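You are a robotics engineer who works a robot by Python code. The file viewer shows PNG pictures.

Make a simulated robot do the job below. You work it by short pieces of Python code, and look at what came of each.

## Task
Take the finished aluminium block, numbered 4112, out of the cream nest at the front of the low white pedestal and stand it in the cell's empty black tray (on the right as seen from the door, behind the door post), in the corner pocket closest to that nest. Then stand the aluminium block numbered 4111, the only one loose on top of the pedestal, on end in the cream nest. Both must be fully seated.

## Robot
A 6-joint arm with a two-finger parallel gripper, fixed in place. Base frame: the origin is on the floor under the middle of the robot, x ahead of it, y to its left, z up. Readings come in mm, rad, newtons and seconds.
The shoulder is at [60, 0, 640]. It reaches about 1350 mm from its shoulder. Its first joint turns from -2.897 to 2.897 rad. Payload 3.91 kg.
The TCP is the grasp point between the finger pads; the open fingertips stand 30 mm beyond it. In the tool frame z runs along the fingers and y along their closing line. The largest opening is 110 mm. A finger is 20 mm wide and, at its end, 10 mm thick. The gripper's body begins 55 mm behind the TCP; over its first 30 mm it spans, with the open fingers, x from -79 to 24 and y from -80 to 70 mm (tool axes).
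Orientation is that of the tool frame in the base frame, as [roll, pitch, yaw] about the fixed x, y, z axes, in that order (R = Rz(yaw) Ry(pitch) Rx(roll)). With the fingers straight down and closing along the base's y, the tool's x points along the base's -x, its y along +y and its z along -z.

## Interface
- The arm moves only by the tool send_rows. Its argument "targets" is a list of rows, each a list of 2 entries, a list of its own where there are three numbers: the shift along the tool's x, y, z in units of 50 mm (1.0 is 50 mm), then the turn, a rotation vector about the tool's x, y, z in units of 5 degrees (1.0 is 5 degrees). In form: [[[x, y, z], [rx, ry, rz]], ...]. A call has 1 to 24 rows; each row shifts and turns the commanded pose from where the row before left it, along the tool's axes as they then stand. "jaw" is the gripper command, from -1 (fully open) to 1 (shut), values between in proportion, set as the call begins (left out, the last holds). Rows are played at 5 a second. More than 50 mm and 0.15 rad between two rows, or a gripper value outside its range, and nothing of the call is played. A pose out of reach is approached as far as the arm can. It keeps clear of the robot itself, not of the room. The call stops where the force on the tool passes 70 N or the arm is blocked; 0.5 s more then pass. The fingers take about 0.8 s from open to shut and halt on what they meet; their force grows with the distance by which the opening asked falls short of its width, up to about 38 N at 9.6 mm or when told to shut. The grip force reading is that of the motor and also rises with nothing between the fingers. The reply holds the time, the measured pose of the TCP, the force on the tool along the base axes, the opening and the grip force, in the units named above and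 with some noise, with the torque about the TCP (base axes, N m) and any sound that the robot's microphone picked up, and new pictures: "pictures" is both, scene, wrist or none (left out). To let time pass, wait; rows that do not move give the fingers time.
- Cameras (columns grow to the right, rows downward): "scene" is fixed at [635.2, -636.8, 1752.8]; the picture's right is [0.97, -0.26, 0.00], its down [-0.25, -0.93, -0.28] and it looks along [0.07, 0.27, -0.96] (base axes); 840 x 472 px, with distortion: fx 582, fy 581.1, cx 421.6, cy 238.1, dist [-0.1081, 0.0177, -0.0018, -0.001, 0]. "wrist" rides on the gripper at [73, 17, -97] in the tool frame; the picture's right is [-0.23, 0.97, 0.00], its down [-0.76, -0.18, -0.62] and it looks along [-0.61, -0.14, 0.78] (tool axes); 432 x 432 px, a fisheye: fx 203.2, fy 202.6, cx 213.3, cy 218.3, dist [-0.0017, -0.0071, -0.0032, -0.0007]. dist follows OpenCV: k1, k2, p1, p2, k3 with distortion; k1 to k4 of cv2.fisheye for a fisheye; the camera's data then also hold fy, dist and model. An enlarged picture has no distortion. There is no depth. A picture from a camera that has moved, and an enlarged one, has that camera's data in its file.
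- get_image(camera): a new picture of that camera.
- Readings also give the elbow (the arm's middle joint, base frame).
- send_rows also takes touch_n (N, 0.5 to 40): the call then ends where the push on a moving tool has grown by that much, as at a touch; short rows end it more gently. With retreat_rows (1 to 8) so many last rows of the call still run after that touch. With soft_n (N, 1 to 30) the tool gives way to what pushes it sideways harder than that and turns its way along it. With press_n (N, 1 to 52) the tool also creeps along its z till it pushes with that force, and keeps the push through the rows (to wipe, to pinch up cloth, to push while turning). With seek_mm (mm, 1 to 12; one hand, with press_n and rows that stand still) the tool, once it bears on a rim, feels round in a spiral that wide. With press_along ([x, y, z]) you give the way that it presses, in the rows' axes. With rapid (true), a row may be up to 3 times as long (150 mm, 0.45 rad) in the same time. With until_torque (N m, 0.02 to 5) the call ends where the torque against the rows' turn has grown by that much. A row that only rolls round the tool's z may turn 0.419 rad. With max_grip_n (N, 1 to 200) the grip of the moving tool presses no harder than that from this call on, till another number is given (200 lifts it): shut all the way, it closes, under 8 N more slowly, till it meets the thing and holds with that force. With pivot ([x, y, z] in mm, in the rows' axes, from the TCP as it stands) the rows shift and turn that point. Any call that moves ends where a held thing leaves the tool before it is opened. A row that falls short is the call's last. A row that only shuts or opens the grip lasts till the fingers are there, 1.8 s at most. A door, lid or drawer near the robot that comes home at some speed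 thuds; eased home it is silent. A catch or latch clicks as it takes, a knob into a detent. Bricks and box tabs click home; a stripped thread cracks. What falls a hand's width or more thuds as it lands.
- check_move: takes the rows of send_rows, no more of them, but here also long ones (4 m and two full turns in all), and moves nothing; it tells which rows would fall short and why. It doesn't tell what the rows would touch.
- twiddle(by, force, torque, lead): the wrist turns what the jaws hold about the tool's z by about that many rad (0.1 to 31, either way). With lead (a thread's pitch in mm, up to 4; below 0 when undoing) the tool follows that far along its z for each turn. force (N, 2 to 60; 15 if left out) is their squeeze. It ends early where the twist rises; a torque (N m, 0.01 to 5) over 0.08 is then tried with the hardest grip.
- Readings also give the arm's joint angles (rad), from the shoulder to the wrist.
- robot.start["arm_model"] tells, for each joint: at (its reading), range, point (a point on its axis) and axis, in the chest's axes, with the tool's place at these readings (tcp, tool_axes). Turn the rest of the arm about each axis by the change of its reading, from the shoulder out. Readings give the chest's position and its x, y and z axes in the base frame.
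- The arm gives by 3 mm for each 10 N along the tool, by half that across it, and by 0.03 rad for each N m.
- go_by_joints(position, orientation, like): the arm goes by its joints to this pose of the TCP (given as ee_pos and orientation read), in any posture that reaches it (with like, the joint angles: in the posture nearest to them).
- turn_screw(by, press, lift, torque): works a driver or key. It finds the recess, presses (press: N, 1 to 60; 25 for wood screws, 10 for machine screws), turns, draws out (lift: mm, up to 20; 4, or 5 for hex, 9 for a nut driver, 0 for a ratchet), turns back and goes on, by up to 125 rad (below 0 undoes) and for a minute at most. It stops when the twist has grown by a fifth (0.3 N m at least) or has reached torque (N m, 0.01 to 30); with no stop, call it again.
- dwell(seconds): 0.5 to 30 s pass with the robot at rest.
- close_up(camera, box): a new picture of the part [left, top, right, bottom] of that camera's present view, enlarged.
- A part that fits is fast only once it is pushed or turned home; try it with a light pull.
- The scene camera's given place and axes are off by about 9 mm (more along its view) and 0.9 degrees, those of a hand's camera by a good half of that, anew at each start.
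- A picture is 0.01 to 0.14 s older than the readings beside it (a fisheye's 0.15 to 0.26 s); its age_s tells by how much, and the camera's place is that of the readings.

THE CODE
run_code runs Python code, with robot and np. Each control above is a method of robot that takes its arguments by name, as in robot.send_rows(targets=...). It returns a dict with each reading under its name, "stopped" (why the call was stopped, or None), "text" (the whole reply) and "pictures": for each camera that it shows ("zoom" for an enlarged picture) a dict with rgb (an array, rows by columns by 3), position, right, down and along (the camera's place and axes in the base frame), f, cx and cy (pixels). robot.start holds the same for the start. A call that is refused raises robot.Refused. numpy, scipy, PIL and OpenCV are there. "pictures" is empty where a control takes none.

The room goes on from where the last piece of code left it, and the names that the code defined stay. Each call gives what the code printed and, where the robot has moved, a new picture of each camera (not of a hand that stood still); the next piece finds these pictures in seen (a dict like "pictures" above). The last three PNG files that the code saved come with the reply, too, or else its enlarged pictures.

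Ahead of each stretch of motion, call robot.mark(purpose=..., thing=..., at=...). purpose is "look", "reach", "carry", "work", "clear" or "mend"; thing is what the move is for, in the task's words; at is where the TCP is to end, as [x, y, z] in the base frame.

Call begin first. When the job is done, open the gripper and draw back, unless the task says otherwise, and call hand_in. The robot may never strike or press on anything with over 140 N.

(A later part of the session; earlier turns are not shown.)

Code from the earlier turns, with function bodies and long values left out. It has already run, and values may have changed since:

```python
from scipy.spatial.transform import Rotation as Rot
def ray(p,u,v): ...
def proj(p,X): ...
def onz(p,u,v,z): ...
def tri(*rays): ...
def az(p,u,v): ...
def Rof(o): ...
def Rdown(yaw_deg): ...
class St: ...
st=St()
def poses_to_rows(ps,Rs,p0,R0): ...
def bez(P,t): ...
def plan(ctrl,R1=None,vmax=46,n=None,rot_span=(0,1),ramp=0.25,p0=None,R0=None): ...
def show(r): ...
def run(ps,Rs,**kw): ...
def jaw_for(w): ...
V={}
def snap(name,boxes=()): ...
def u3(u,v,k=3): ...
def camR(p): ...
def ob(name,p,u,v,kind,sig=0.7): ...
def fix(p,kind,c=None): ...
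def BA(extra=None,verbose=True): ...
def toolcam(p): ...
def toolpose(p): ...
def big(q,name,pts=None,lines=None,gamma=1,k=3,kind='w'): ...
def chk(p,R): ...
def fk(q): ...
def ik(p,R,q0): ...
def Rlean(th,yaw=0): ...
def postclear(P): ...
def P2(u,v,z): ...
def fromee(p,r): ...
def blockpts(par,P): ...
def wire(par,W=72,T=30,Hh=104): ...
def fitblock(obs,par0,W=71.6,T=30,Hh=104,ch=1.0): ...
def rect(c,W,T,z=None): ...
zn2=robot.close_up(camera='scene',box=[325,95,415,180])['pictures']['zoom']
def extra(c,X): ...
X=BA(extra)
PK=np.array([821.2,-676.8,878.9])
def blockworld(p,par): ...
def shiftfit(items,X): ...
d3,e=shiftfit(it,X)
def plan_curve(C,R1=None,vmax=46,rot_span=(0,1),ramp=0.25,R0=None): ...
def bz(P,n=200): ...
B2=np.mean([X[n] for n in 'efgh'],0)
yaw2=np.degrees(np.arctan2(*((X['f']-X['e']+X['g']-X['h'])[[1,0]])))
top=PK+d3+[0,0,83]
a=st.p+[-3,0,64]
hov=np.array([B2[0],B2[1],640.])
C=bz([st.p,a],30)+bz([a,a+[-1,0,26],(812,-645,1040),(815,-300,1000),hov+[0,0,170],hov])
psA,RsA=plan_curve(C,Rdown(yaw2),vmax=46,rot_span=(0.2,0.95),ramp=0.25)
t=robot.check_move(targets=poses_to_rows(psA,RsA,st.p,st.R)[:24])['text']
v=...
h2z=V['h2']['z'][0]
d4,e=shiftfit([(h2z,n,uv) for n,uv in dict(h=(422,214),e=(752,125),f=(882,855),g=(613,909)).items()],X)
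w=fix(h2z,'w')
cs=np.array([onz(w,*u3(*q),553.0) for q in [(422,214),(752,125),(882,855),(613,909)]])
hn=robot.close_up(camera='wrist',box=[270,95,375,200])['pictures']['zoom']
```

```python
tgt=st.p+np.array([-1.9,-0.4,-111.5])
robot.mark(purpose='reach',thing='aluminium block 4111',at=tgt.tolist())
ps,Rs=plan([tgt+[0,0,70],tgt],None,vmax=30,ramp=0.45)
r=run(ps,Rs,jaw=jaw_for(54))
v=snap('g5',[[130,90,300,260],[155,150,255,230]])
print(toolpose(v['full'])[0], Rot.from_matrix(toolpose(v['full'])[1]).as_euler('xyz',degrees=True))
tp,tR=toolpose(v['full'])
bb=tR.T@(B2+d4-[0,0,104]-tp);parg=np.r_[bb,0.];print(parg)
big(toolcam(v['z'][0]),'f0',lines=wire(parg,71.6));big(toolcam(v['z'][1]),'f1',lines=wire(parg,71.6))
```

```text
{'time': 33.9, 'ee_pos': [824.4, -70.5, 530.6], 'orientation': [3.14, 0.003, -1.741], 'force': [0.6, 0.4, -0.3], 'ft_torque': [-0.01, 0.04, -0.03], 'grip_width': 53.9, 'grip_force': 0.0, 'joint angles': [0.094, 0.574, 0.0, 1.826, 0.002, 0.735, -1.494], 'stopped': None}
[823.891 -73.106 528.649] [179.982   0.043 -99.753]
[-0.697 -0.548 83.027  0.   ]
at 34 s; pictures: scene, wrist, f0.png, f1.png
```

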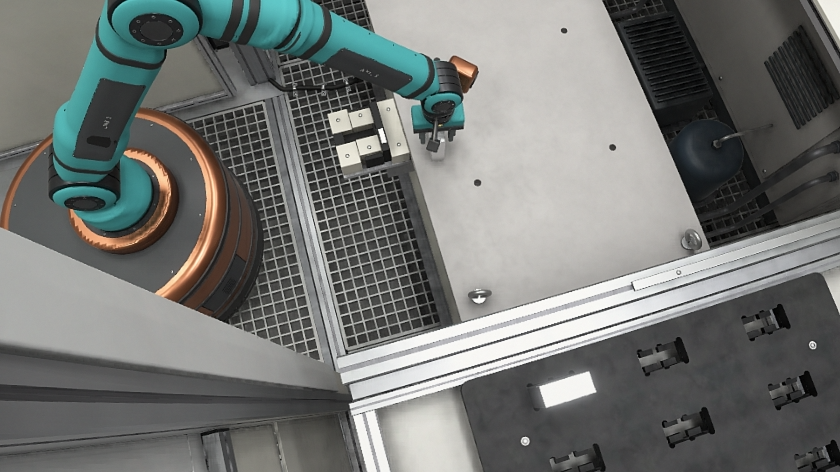

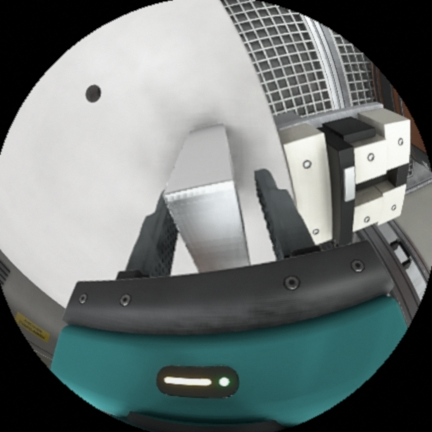

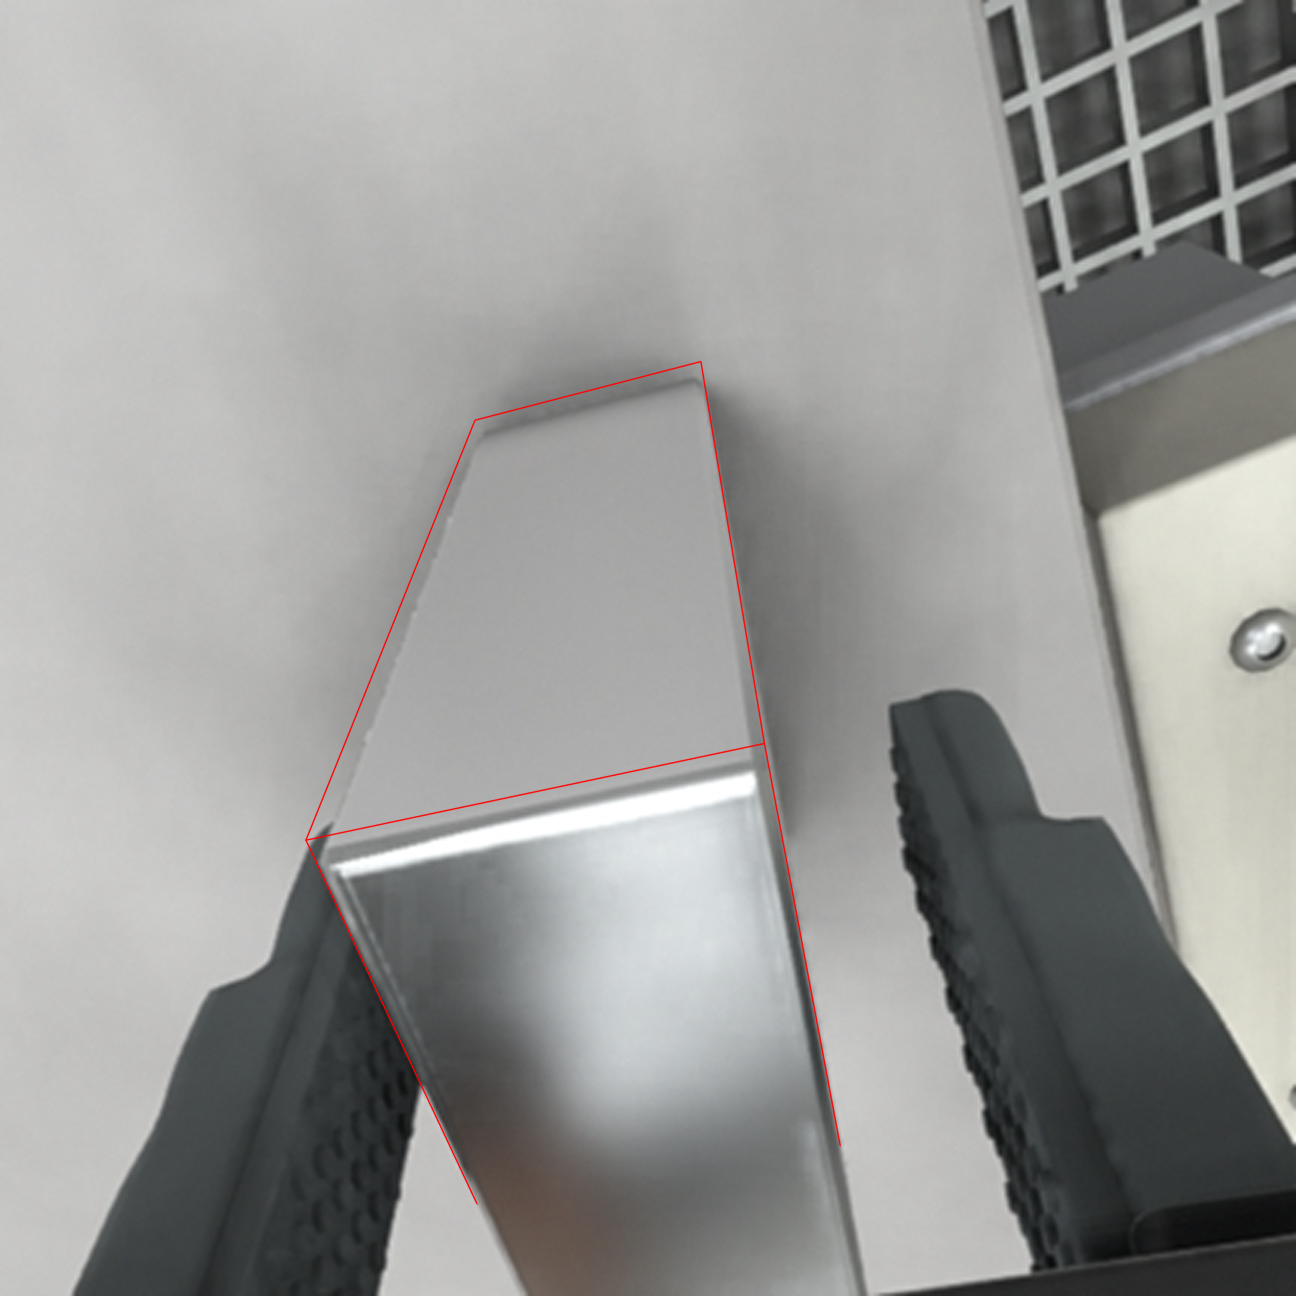

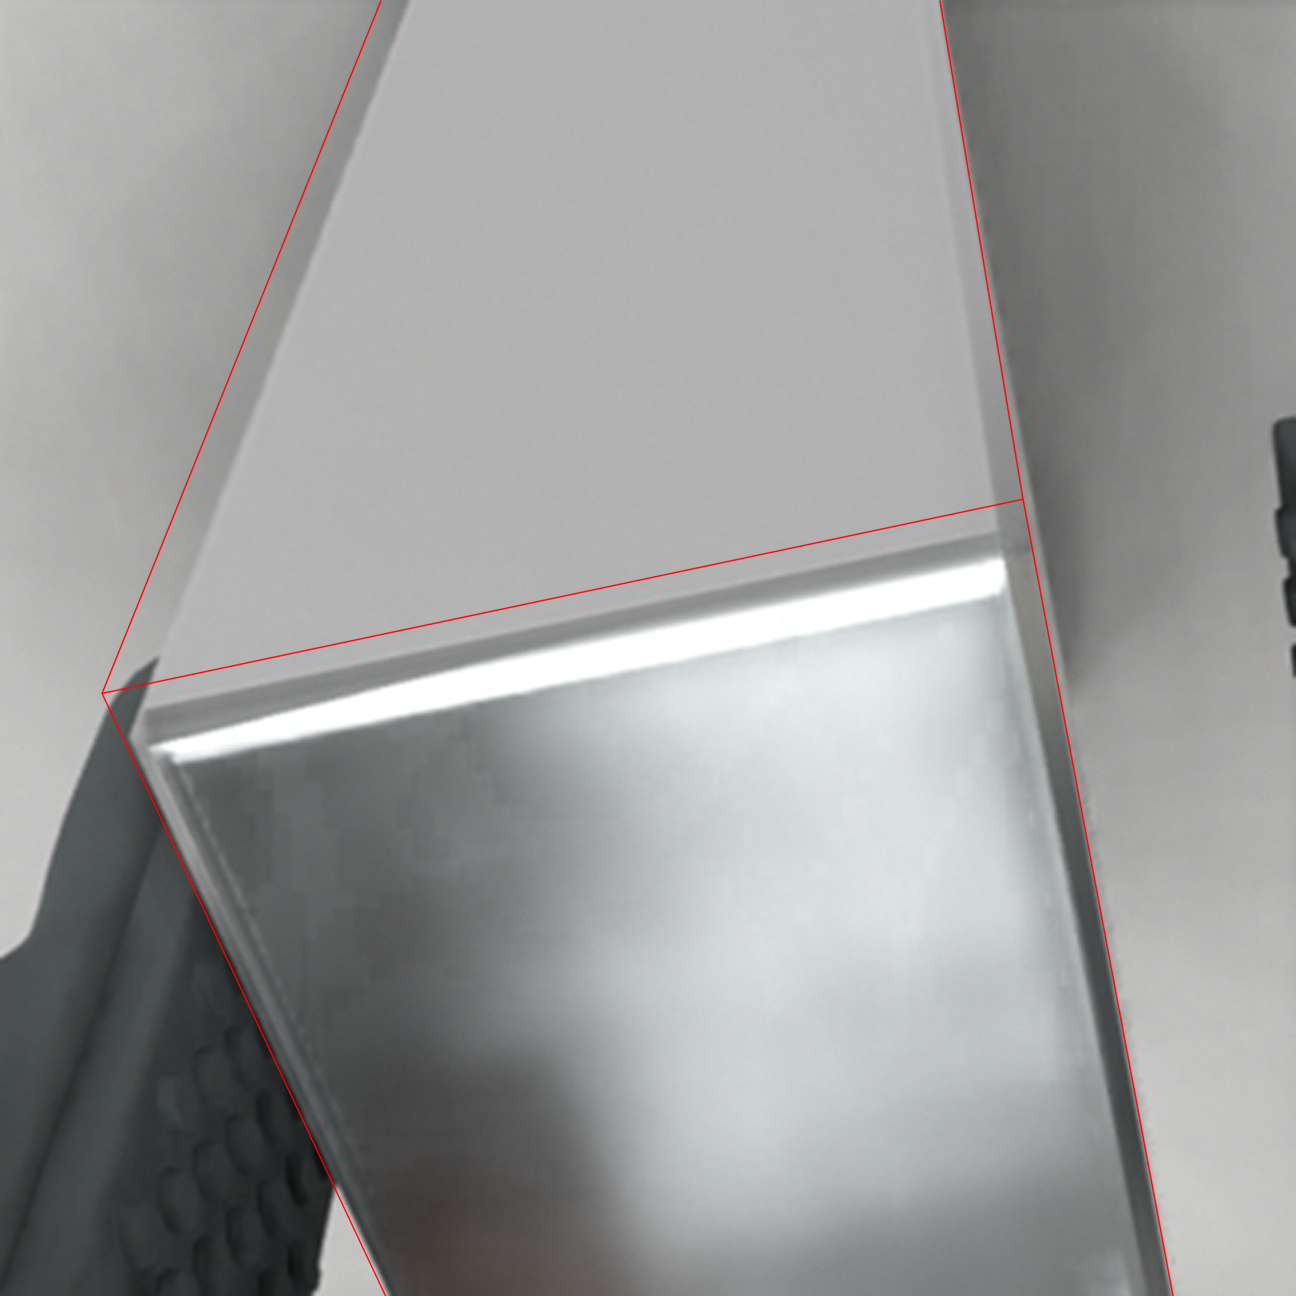

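```python
robot.mark(purpose='reach',thing='aluminium block 4111',at=st.p.tolist())
r=run([st.p]*4,[st.R]*4,jaw=1.0)
v=snap('g6',[[175,110,240,160],[155,150,255,230]])
GRIP3=dict(cmd=st.p.copy(),R=st.R.copy(),r=r,cam=toolpose(v['full']))
print(GRIP3['cam'][0], Rot.from_matrix(GRIP3['cam'][1]).as_euler('xyz',degrees=True))
zs=fix(zn2,'s')
print('bar',tri(ray(zs,*u3(985,626,2)),ray(fix(hn,'w'),*u3(357,566))),tri(ray(zs,*u3(1061,607,2)),ray(fix(hn,'w'),*u3(250,608))))
for zz in (450,453,456): print(zz,'far stop',onz(zs,*u3(865,334,2),zz),onz(zs,*u3(893,452,2),zz),'near',onz(zs,*u3(536,420,2),zz),onz(zs,*u3(567,543,2),zz))
print('walls',onz(zs,*u3(648,372,2),458),onz(zs,*u3(878,314,2),458),onz(zs,*u3(686,508,2),458),onz(zs,*u3(920,448,2),458))
parg=np.array([-2.3,0,83,0.])
big(toolcam(v['z'][0]),'f0',lines=wire(parg,71.6));big(toolcam(v['z'][1]),'f1',lines=wire(parg,71.6))
```

```text
{'time': 35.0, 'ee_pos': [824.3, -70.5, 530.4], 'orientation': [3.14, 0.003, -1.741], 'force': [1.2, 0.0, 0.7], 'ft_torque': [-0.03, -0.05, 0.05], 'grip_width': 30.1, 'grip_force': 38.0, 'joint angles': [0.094, 0.574, 0.0, 1.827, 0.002, 0.735, -1.494], 'stopped': None}
[823.682 -73.089 528.36 ] [179.973   0.053 -99.757]
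bar (array([698.442, -55.65 , 470.476]), [1.0, 1.0]) (array([715.626, -55.488, 469.157]), [1.35, 1.35])
450 far stop [691.286  30.499 450.   ] [690.163   0.898 450.   ] near [615.857  29.756 450.   ] [615.515  -1.071 450.   ]
453 far stop [691.146  28.94  453.   ] [690.026  -0.593 453.   ] near [615.893  28.198 453.   ] [615.551  -2.558 453.   ]
456 far stop [691.006  27.38  456.   ] [689.889  -2.084 456.   ] near [615.928  26.641 456.   ] [615.587  -4.044 456.   ]
walls [642.481  30.274 458.   ] [694.888  30.301 458.   ] [642.72   -3.906 458.   ] [695.758  -3.742 458.   ]
at 35 s; pictures: scene, wrist, f0.png, f1.png
```

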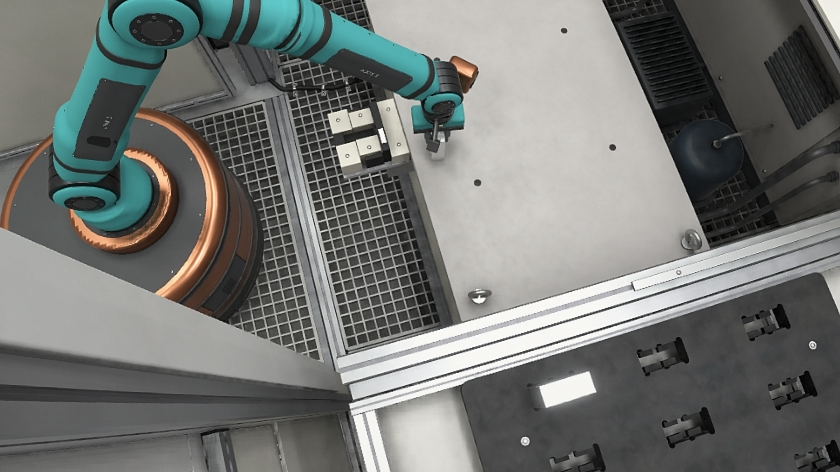

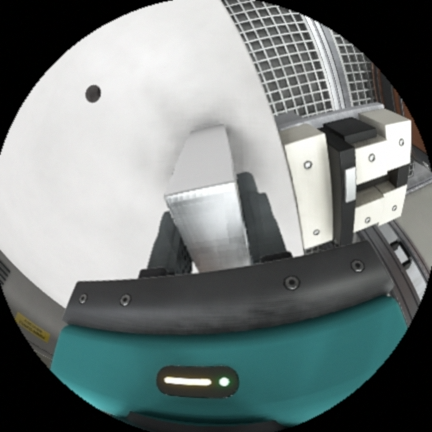

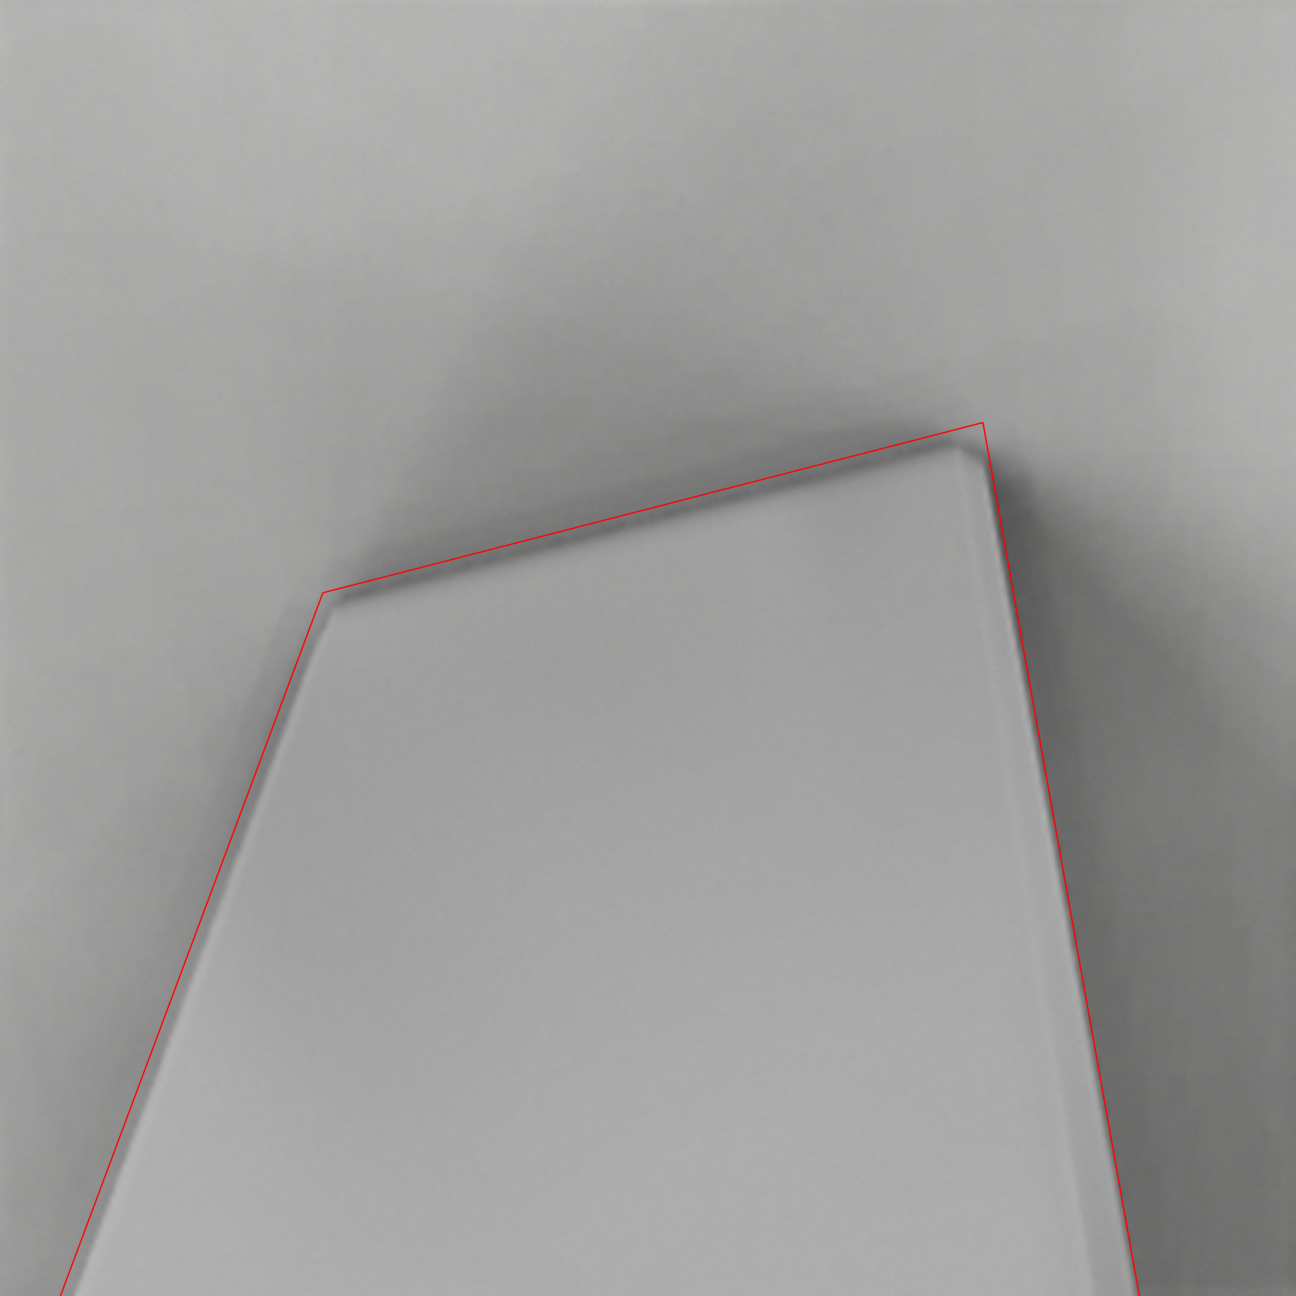

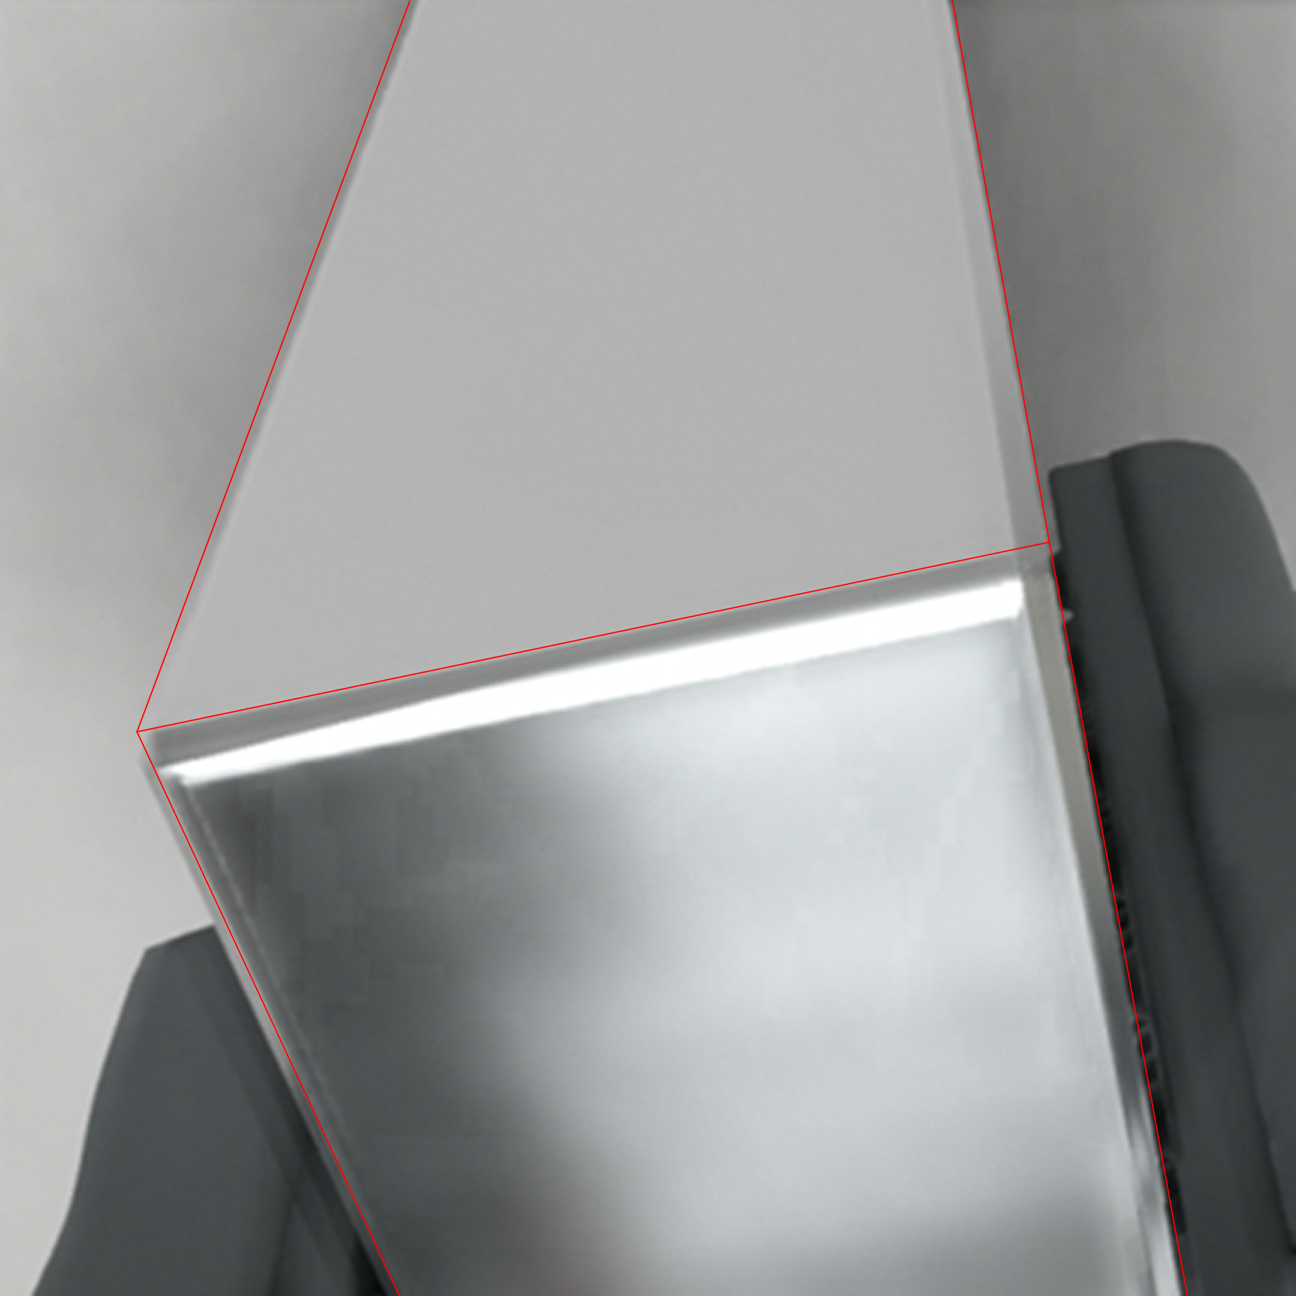

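```python
qa,qb=V['g6']['z']
par2,e=fitblock([(qa,(338,603)),(qa,(957,447)),(qb,(155,731)),(qb,(1017,553))],np.array([-2.3,0,82,0.]));print(par2,e)
NP=np.array([652.8,13.5,453.5])
bp,bR=blockworld(V['g6']['full'],par2);print(bp)
R2=Rdown(0)
tgt=np.array([NP[0],NP[1],475.])-R2@par2[:3];print(tgt)
C=bz([st.p,st.p+[0,0,85],(760,-40,625),tgt+[0,0,75],tgt+[0,0,35],tgt])
ps,Rs=plan_curve(C,R2,vmax=30,rot_span=(0.07,0.88),ramp=0.3)
for p,R in zip(ps,Rs):
    cn=np.array([p+R@(par2[:3]+[a*36,b*15,0]) for a in(-1,1) for b in(-1,1)]);print(p.round(0),'bottom z',cn[:,2].min().round(0),'x',cn[:,0].min().round(0),cn[:,0].max().round(0))
t=robot.check_move(targets=poses_to_rows(ps,Rs,st.p,st.R))['text'];print(len(ps),t)
if t.startswith('every'):
    robot.mark(purpose='carry',thing='aluminium block 4111',at=tgt.tolist())
    r=run(ps,Rs)
    v=snap('n1',[[125,80,295,250],[170,90,245,165]])
    bp,bR=blockworld(v['full'],par2);print(bp-NP,Rot.from_matrix(bR@Rdown(0).T).as_rotvec(degrees=True))
    tp,tR=toolpose(v['full'])
    for i in (0,1): big(v['z'][i],f'f{i}',pts=[X[n] for n in ['s1','s2','s3','s4','s5','s6','k3','k4','m1','c3i']],lines=[rect(NP,74.4,33)]+[L@tR.T+tp for L in wire(par2,71.6)],gamma=0.7)
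```

```text
[-2.373 -0.089 81.255 -0.159] [-0.473  0.678  1.123 -0.805  0.453  0.057 -0.894 -0.    -0.073 -0.089 -0.745 -0.317]
[824.147 -70.684 447.107]
[650.427  13.589 556.255]
[824. -72. 531.] bottom z 450.0 x 804.0 845.0
[824. -71. 538.] bottom z 457.0 x 803.0 845.0
[822. -71. 550.] bottom z 469.0 x 801.0 844.0
[818. -69. 564.] bottom z 483.0 x 795.0 842.0
[809. -64. 579.] bottom z 498.0 x 784.0 836.0
[797. -58. 592.] bottom z 511.0 x 769.0 827.0
[783. -51. 601.] bottom z 520.0 x 752.0 816.0
[767. -44. 608.] bottom z 526.0 x 734.0 804.0
[751. -36. 612.] bottom z 531.0 x 716.0 790.0
[735. -28. 614.] bottom z 533.0 x 699.0 775.0
[718. -20. 615.] bottom z 533.0 x 681.0 759.0
[702. -12. 613.] bottom z 532.0 x 665.0 743.0
[685.  -4. 610.] bottom z 528.0 x 650.0 726.0
[670.   4. 603.] bottom z 521.0 x 635.0 710.0
[658.  10. 591.] bottom z 510.0 x 624.0 697.0
[652.  13. 578.] bottom z 497.0 x 619.0 691.0
[651.  13. 566.] bottom z 485.0 x 617.0 689.0
[650.  14. 559.] bottom z 478.0 x 617.0 689.0
[650.  14. 556.] bottom z 475.0 x 617.0 689.0
19 every row is in reach
{'time': 39.2, 'ee_pos': [652.2, 13.5, 559.4], 'orientation': [-3.137, -0.002, -3.138], 'force': [-0.6, -0.1, -5.8], 'ft_torque': [0.02, 0.04, 0.02], 'grip_width': 30.1, 'grip_force': 37.8, 'joint angles': [-0.024, 0.326, 0.0, 2.199, -0.005, 0.614, 0.026], 'stopped': None}
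[-0.835 -0.246 23.749] [-0.21  -0.038  0.227]
at 39 s; pictures: scene, wrist, f0.png, f1.png
```

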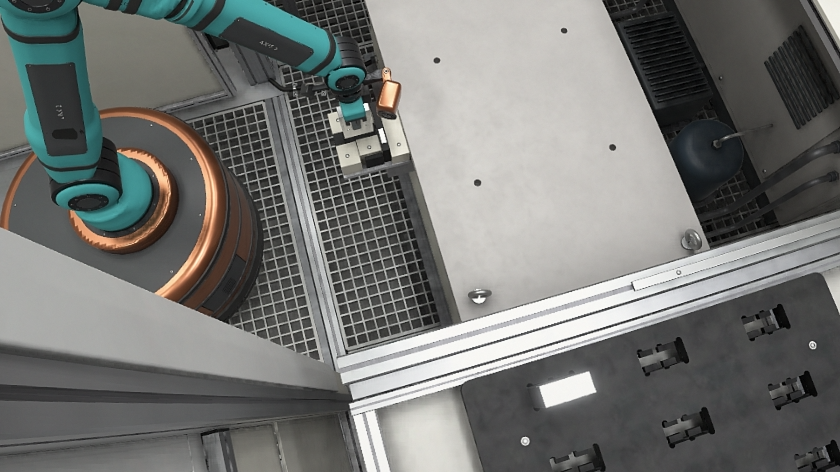

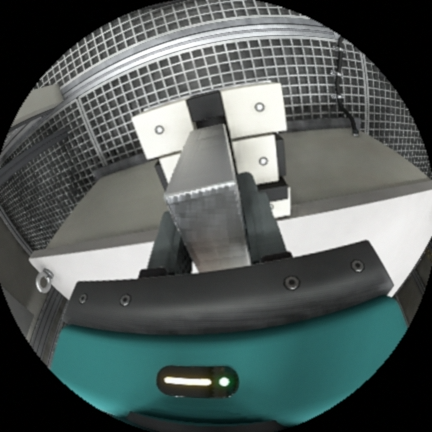

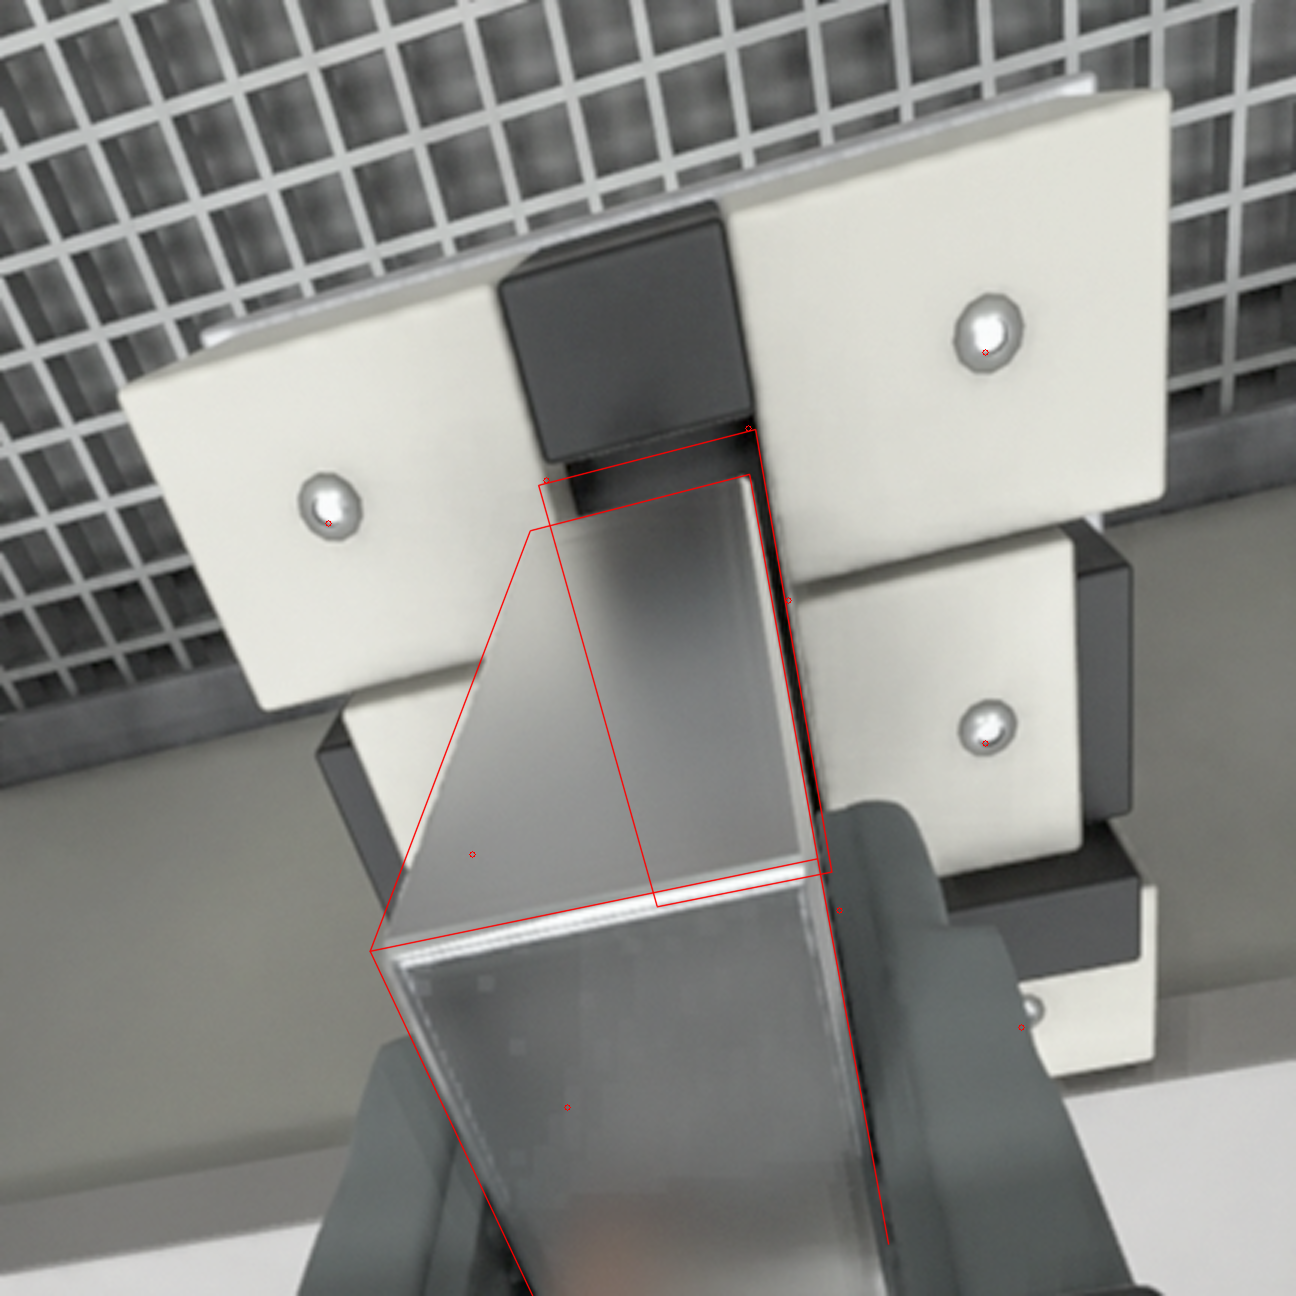

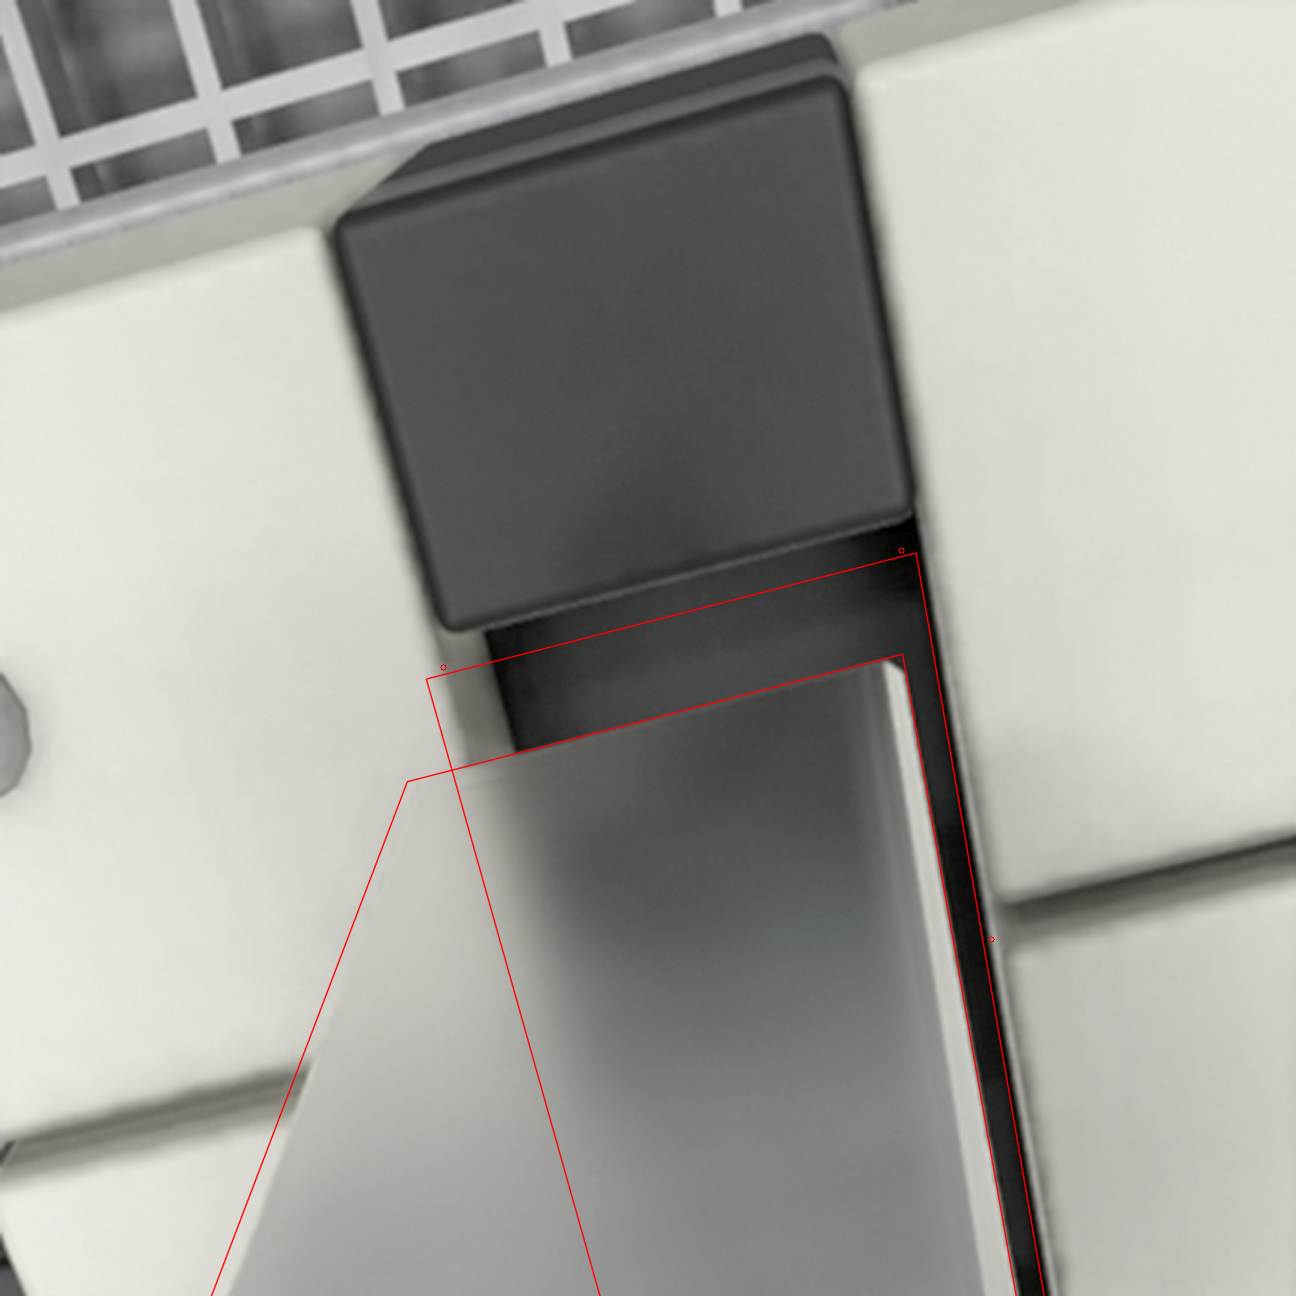

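```python
n1z=V['n1']['z'][0]
it=[(n1z,n,uv) for n,uv in dict(s1=(330,506),s3=(988,333),s6=(987,727),c1=(264,713),c3=(1166,497),c3i=(790,586),m2=(1075,540),k4=(548,464),k3=(753,413),s4=(1028,1009)).items()]
d5,e=shiftfit(it,X);print(d5,e,'block minus nest',bp-NP-d5)
w=fix(V['n1']['z'][1],'w')
print('stop edge',[onz(w,*u3(*q),453.5+d5[2])-d5 for q in [(490,626),(890,522)]])
print('+y wall',[onz(w,*u3(*q),453.5+d5[2])-d5 for q in [(918,515),(985,900)]],'-y wall',onz(w,*u3(437,632),453.5+d5[2])-d5)
```

```text
[-1.903  1.008 -1.23 ] 0.8060734054516835 block minus nest [ 1.067 -1.254 24.979]
stop edge [array([615.651,   0.864, 453.5  ]), array([615.644,  27.723, 453.5  ])]
+y wall [array([615.659,  29.554, 453.5  ]), array([640.133,  29.646, 453.5  ])] -y wall [615.205  -2.649 453.5  ]
at 39 s; pictures: none, as the robot has not moved
```

```python
tgt=st.p+np.array([-1.1,1.25,-16.0])
robot.mark(purpose='carry',thing='aluminium block 4111',at=tgt.tolist())
ps,Rs=plan([tgt+[0,0,9],tgt],Rdown(-0.15),n=5,ramp=0.45)
r=run(ps,Rs)
v=snap('n2',[[125,80,295,250],[170,90,245,165]])
bp,bR=blockworld(v['full'],par2);print(bp-NP-d5,Rot.from_matrix(bR@Rdown(0).T).as_rotvec(degrees=True))
tp,tR=toolpose(v['full'])
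for i in (0,1): big(v['z'][i],f'f{i}',pts=[X[n]+d5 for n in ['s1','s2','s3','s4','s5','s6','k3','k4','m1','c3i']],lines=[rect(NP+d5,74.4,32.4)]+[L@tR.T+tp for L in wire(par2,71.6)],gamma=0.7)
```

```text
{'time': 40.6, 'ee_pos': [650.2, 15.4, 543.3], 'orientation': [-3.137, 0.0, 3.138], 'force': [-0.3, -0.1, -5.9], 'ft_torque': [0.01, -0.01, 0.0], 'grip_width': 30.1, 'grip_force': 38.5, 'joint angles': [-0.028, 0.347, 0.0, 2.206, -0.005, 0.585, 0.037], 'stopped': None}
[ 0.992 -0.     9.378] [-0.222 -0.034 -0.316]
at 41 s; pictures: scene, wrist, f0.png, f1.png
```

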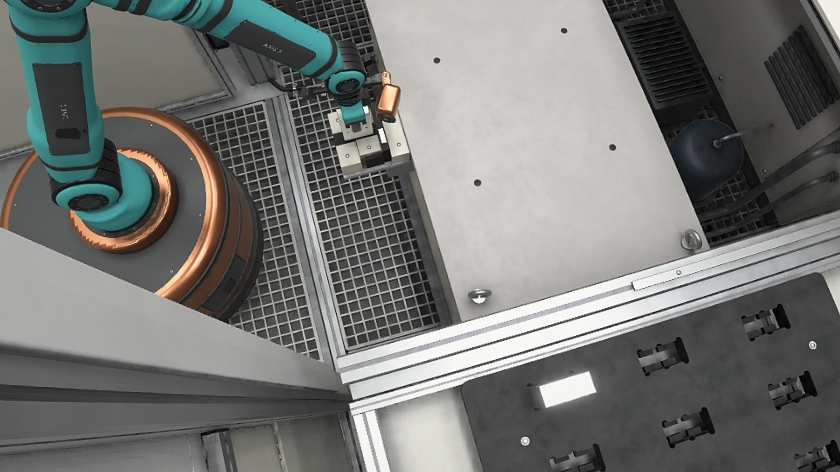

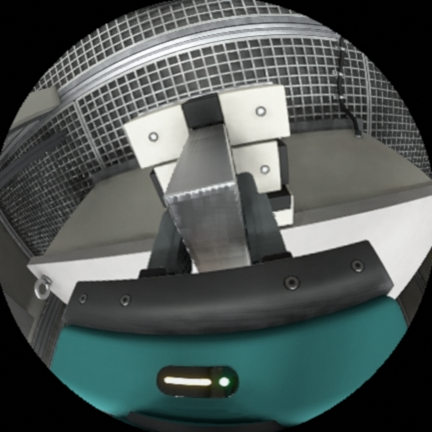

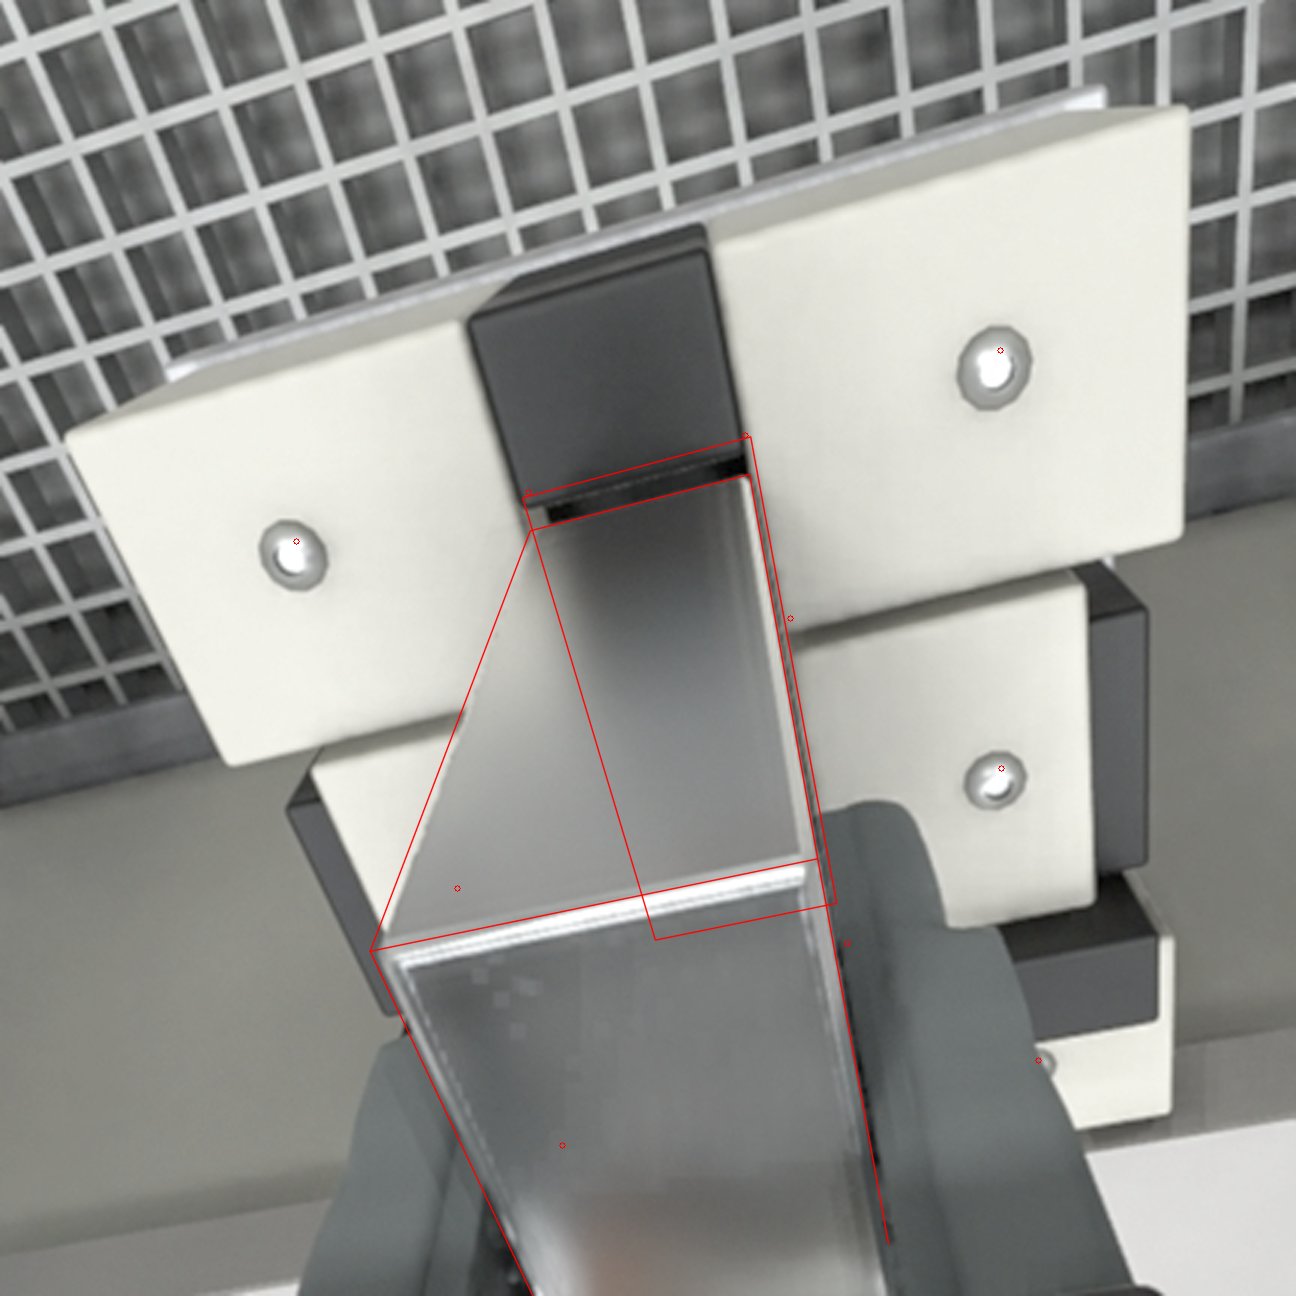

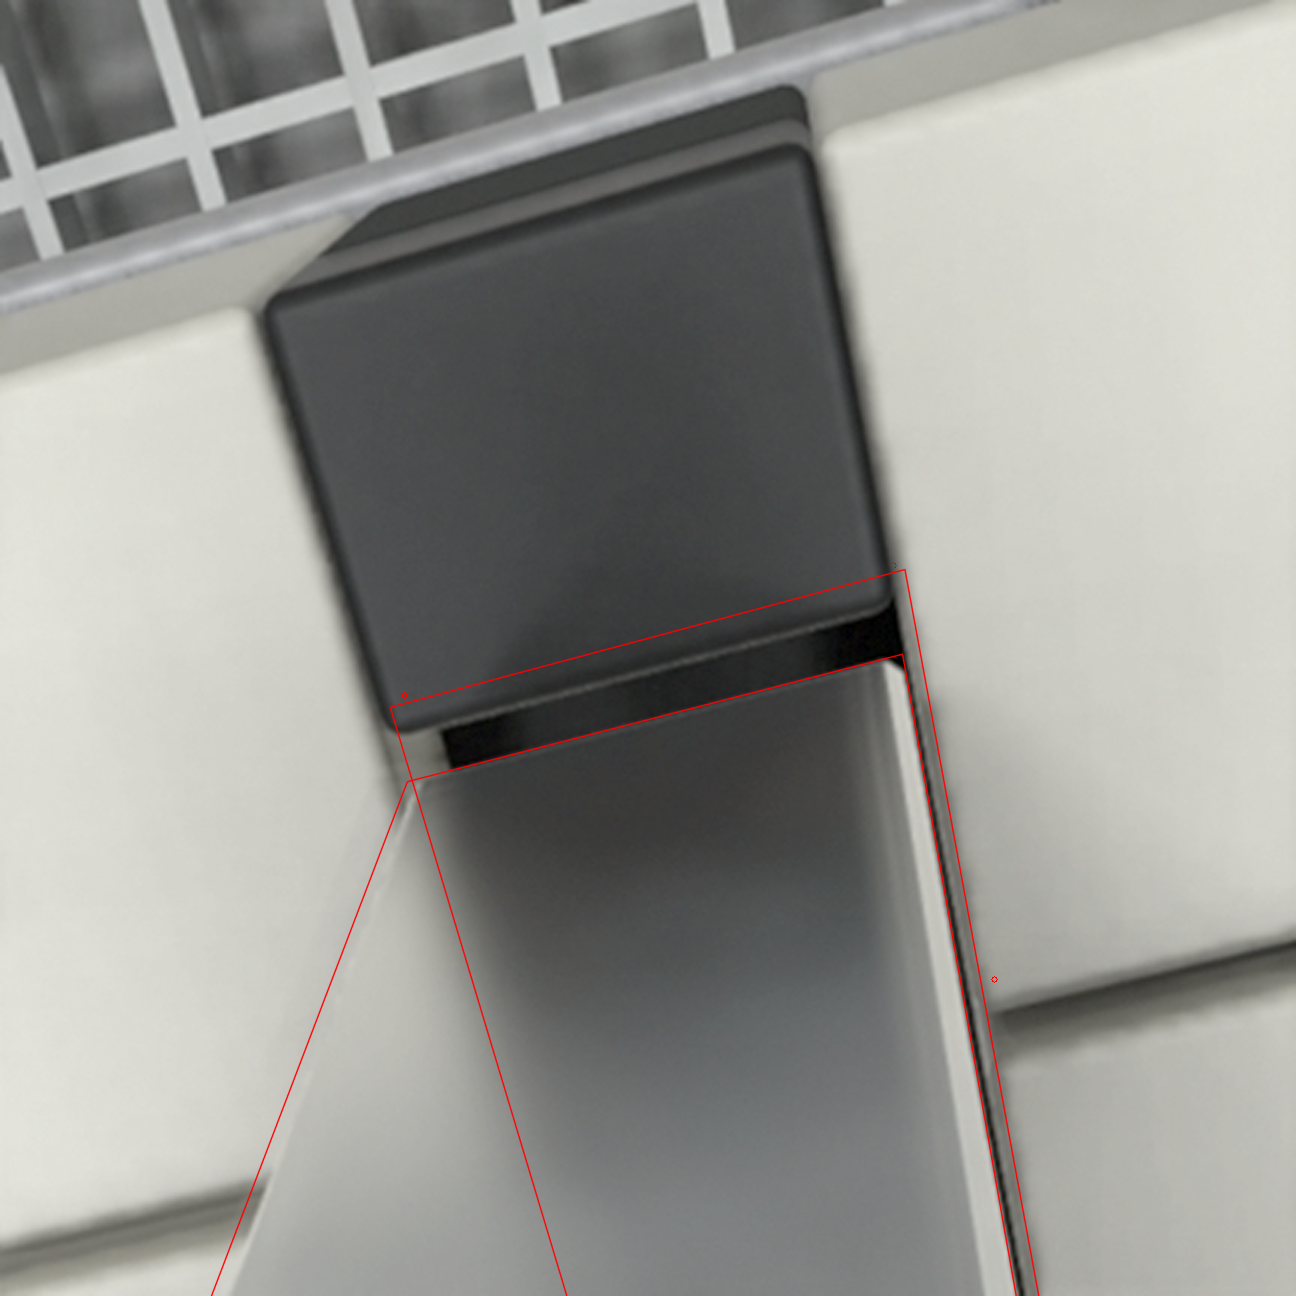

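```python
n2z=V['n2']['z'][0]
it=[(n2z,n,uv) for n,uv in dict(s1=(293,555),s3=(994,367),s6=(995,780),c1=(228,768),c3=(1184,538),c3i=(789,634),m2=(1088,587),k4=(525,508),k3=(743,453)).items()]
d6,e=shiftfit(it,X);off=bp-NP-d6;print(d6,e,'block minus nest',off)
w=fix(V['n2']['z'][1],'w')
print('stop edge',[onz(w,*u3(*q),453.5+d6[2])-d6 for q in [(445,727),(870,612)]])
```

```text
[-0.314  0.13  -0.003] 0.564895337341115 block minus nest [-0.597  0.878  8.152]
stop edge [array([615.662,   1.347, 453.5  ]), array([615.55,  28.11, 453.5 ])]
at 41 s; pictures: none, as the robot has not moved
```

```python
p0=st.p.copy()
c=np.array([0.5,-0.7,0])
ps=[p0+c*0.7+[0,0,-1],p0+c+[0,0,-3]]+[p0+c+[0,0,-zz] for zz in (5,7,10,14,18,22,25,27,29,31,33,35)]
robot.mark(purpose='carry',thing='aluminium block 4111',at=[650.5,14,514.5])
r=run(ps,[st.R]*len(ps),touch_n=9)
v=snap('n3',[[125,80,295,250]])
bp,bR=blockworld(v['full'],par2);print(bp-NP-d6,Rot.from_matrix(bR@Rdown(0).T).as_rotvec(degrees=True))
tp,tR=toolpose(v['full'])
big(v['z'][0],'f0',pts=[X[n]+d6 for n in ['s1','s2','s3','s4','s5','s6','k3','k4','m1','c3i','A','D']],lines=[L@tR.T+tp for L in wire(par2,71.6)],gamma=0.7)
```

```text
STOPPED time: 43.9
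ee_pos: [649.0, 15.2, 513.8]
orientation: [-3.141, 0.001, 3.136]
force: [0.6, 0.6, -6.5]
ft_torque: [-0.03, -0.04, -0.01]
grip_width: 30.1
grip_force: 37.9
joint angles: [-0.026, 0.391, 0.0, 2.217, 0.0, 0.529, 0.03]
elbow: [328.6, 10.5, 1171.5]
joints allow a turn about the tool's z of: [2.967, -2.967]
chest position: [62.7, 0.6, 639.3]
chest axes: [[1.0, 0.0, -0.0045], [0.0, 1.0, -0.0001], [0.0045, 0.0001, 1.0]]
stopped in row 14: the force on the tool changed by as much as was asked; the commanded pose now lies on the row's line, as far along as the tool got
[ -0.82    0.859 -20.847] [-0.036 -0.154 -0.314]
at 44 s; pictures: scene, wrist, f0.png
```

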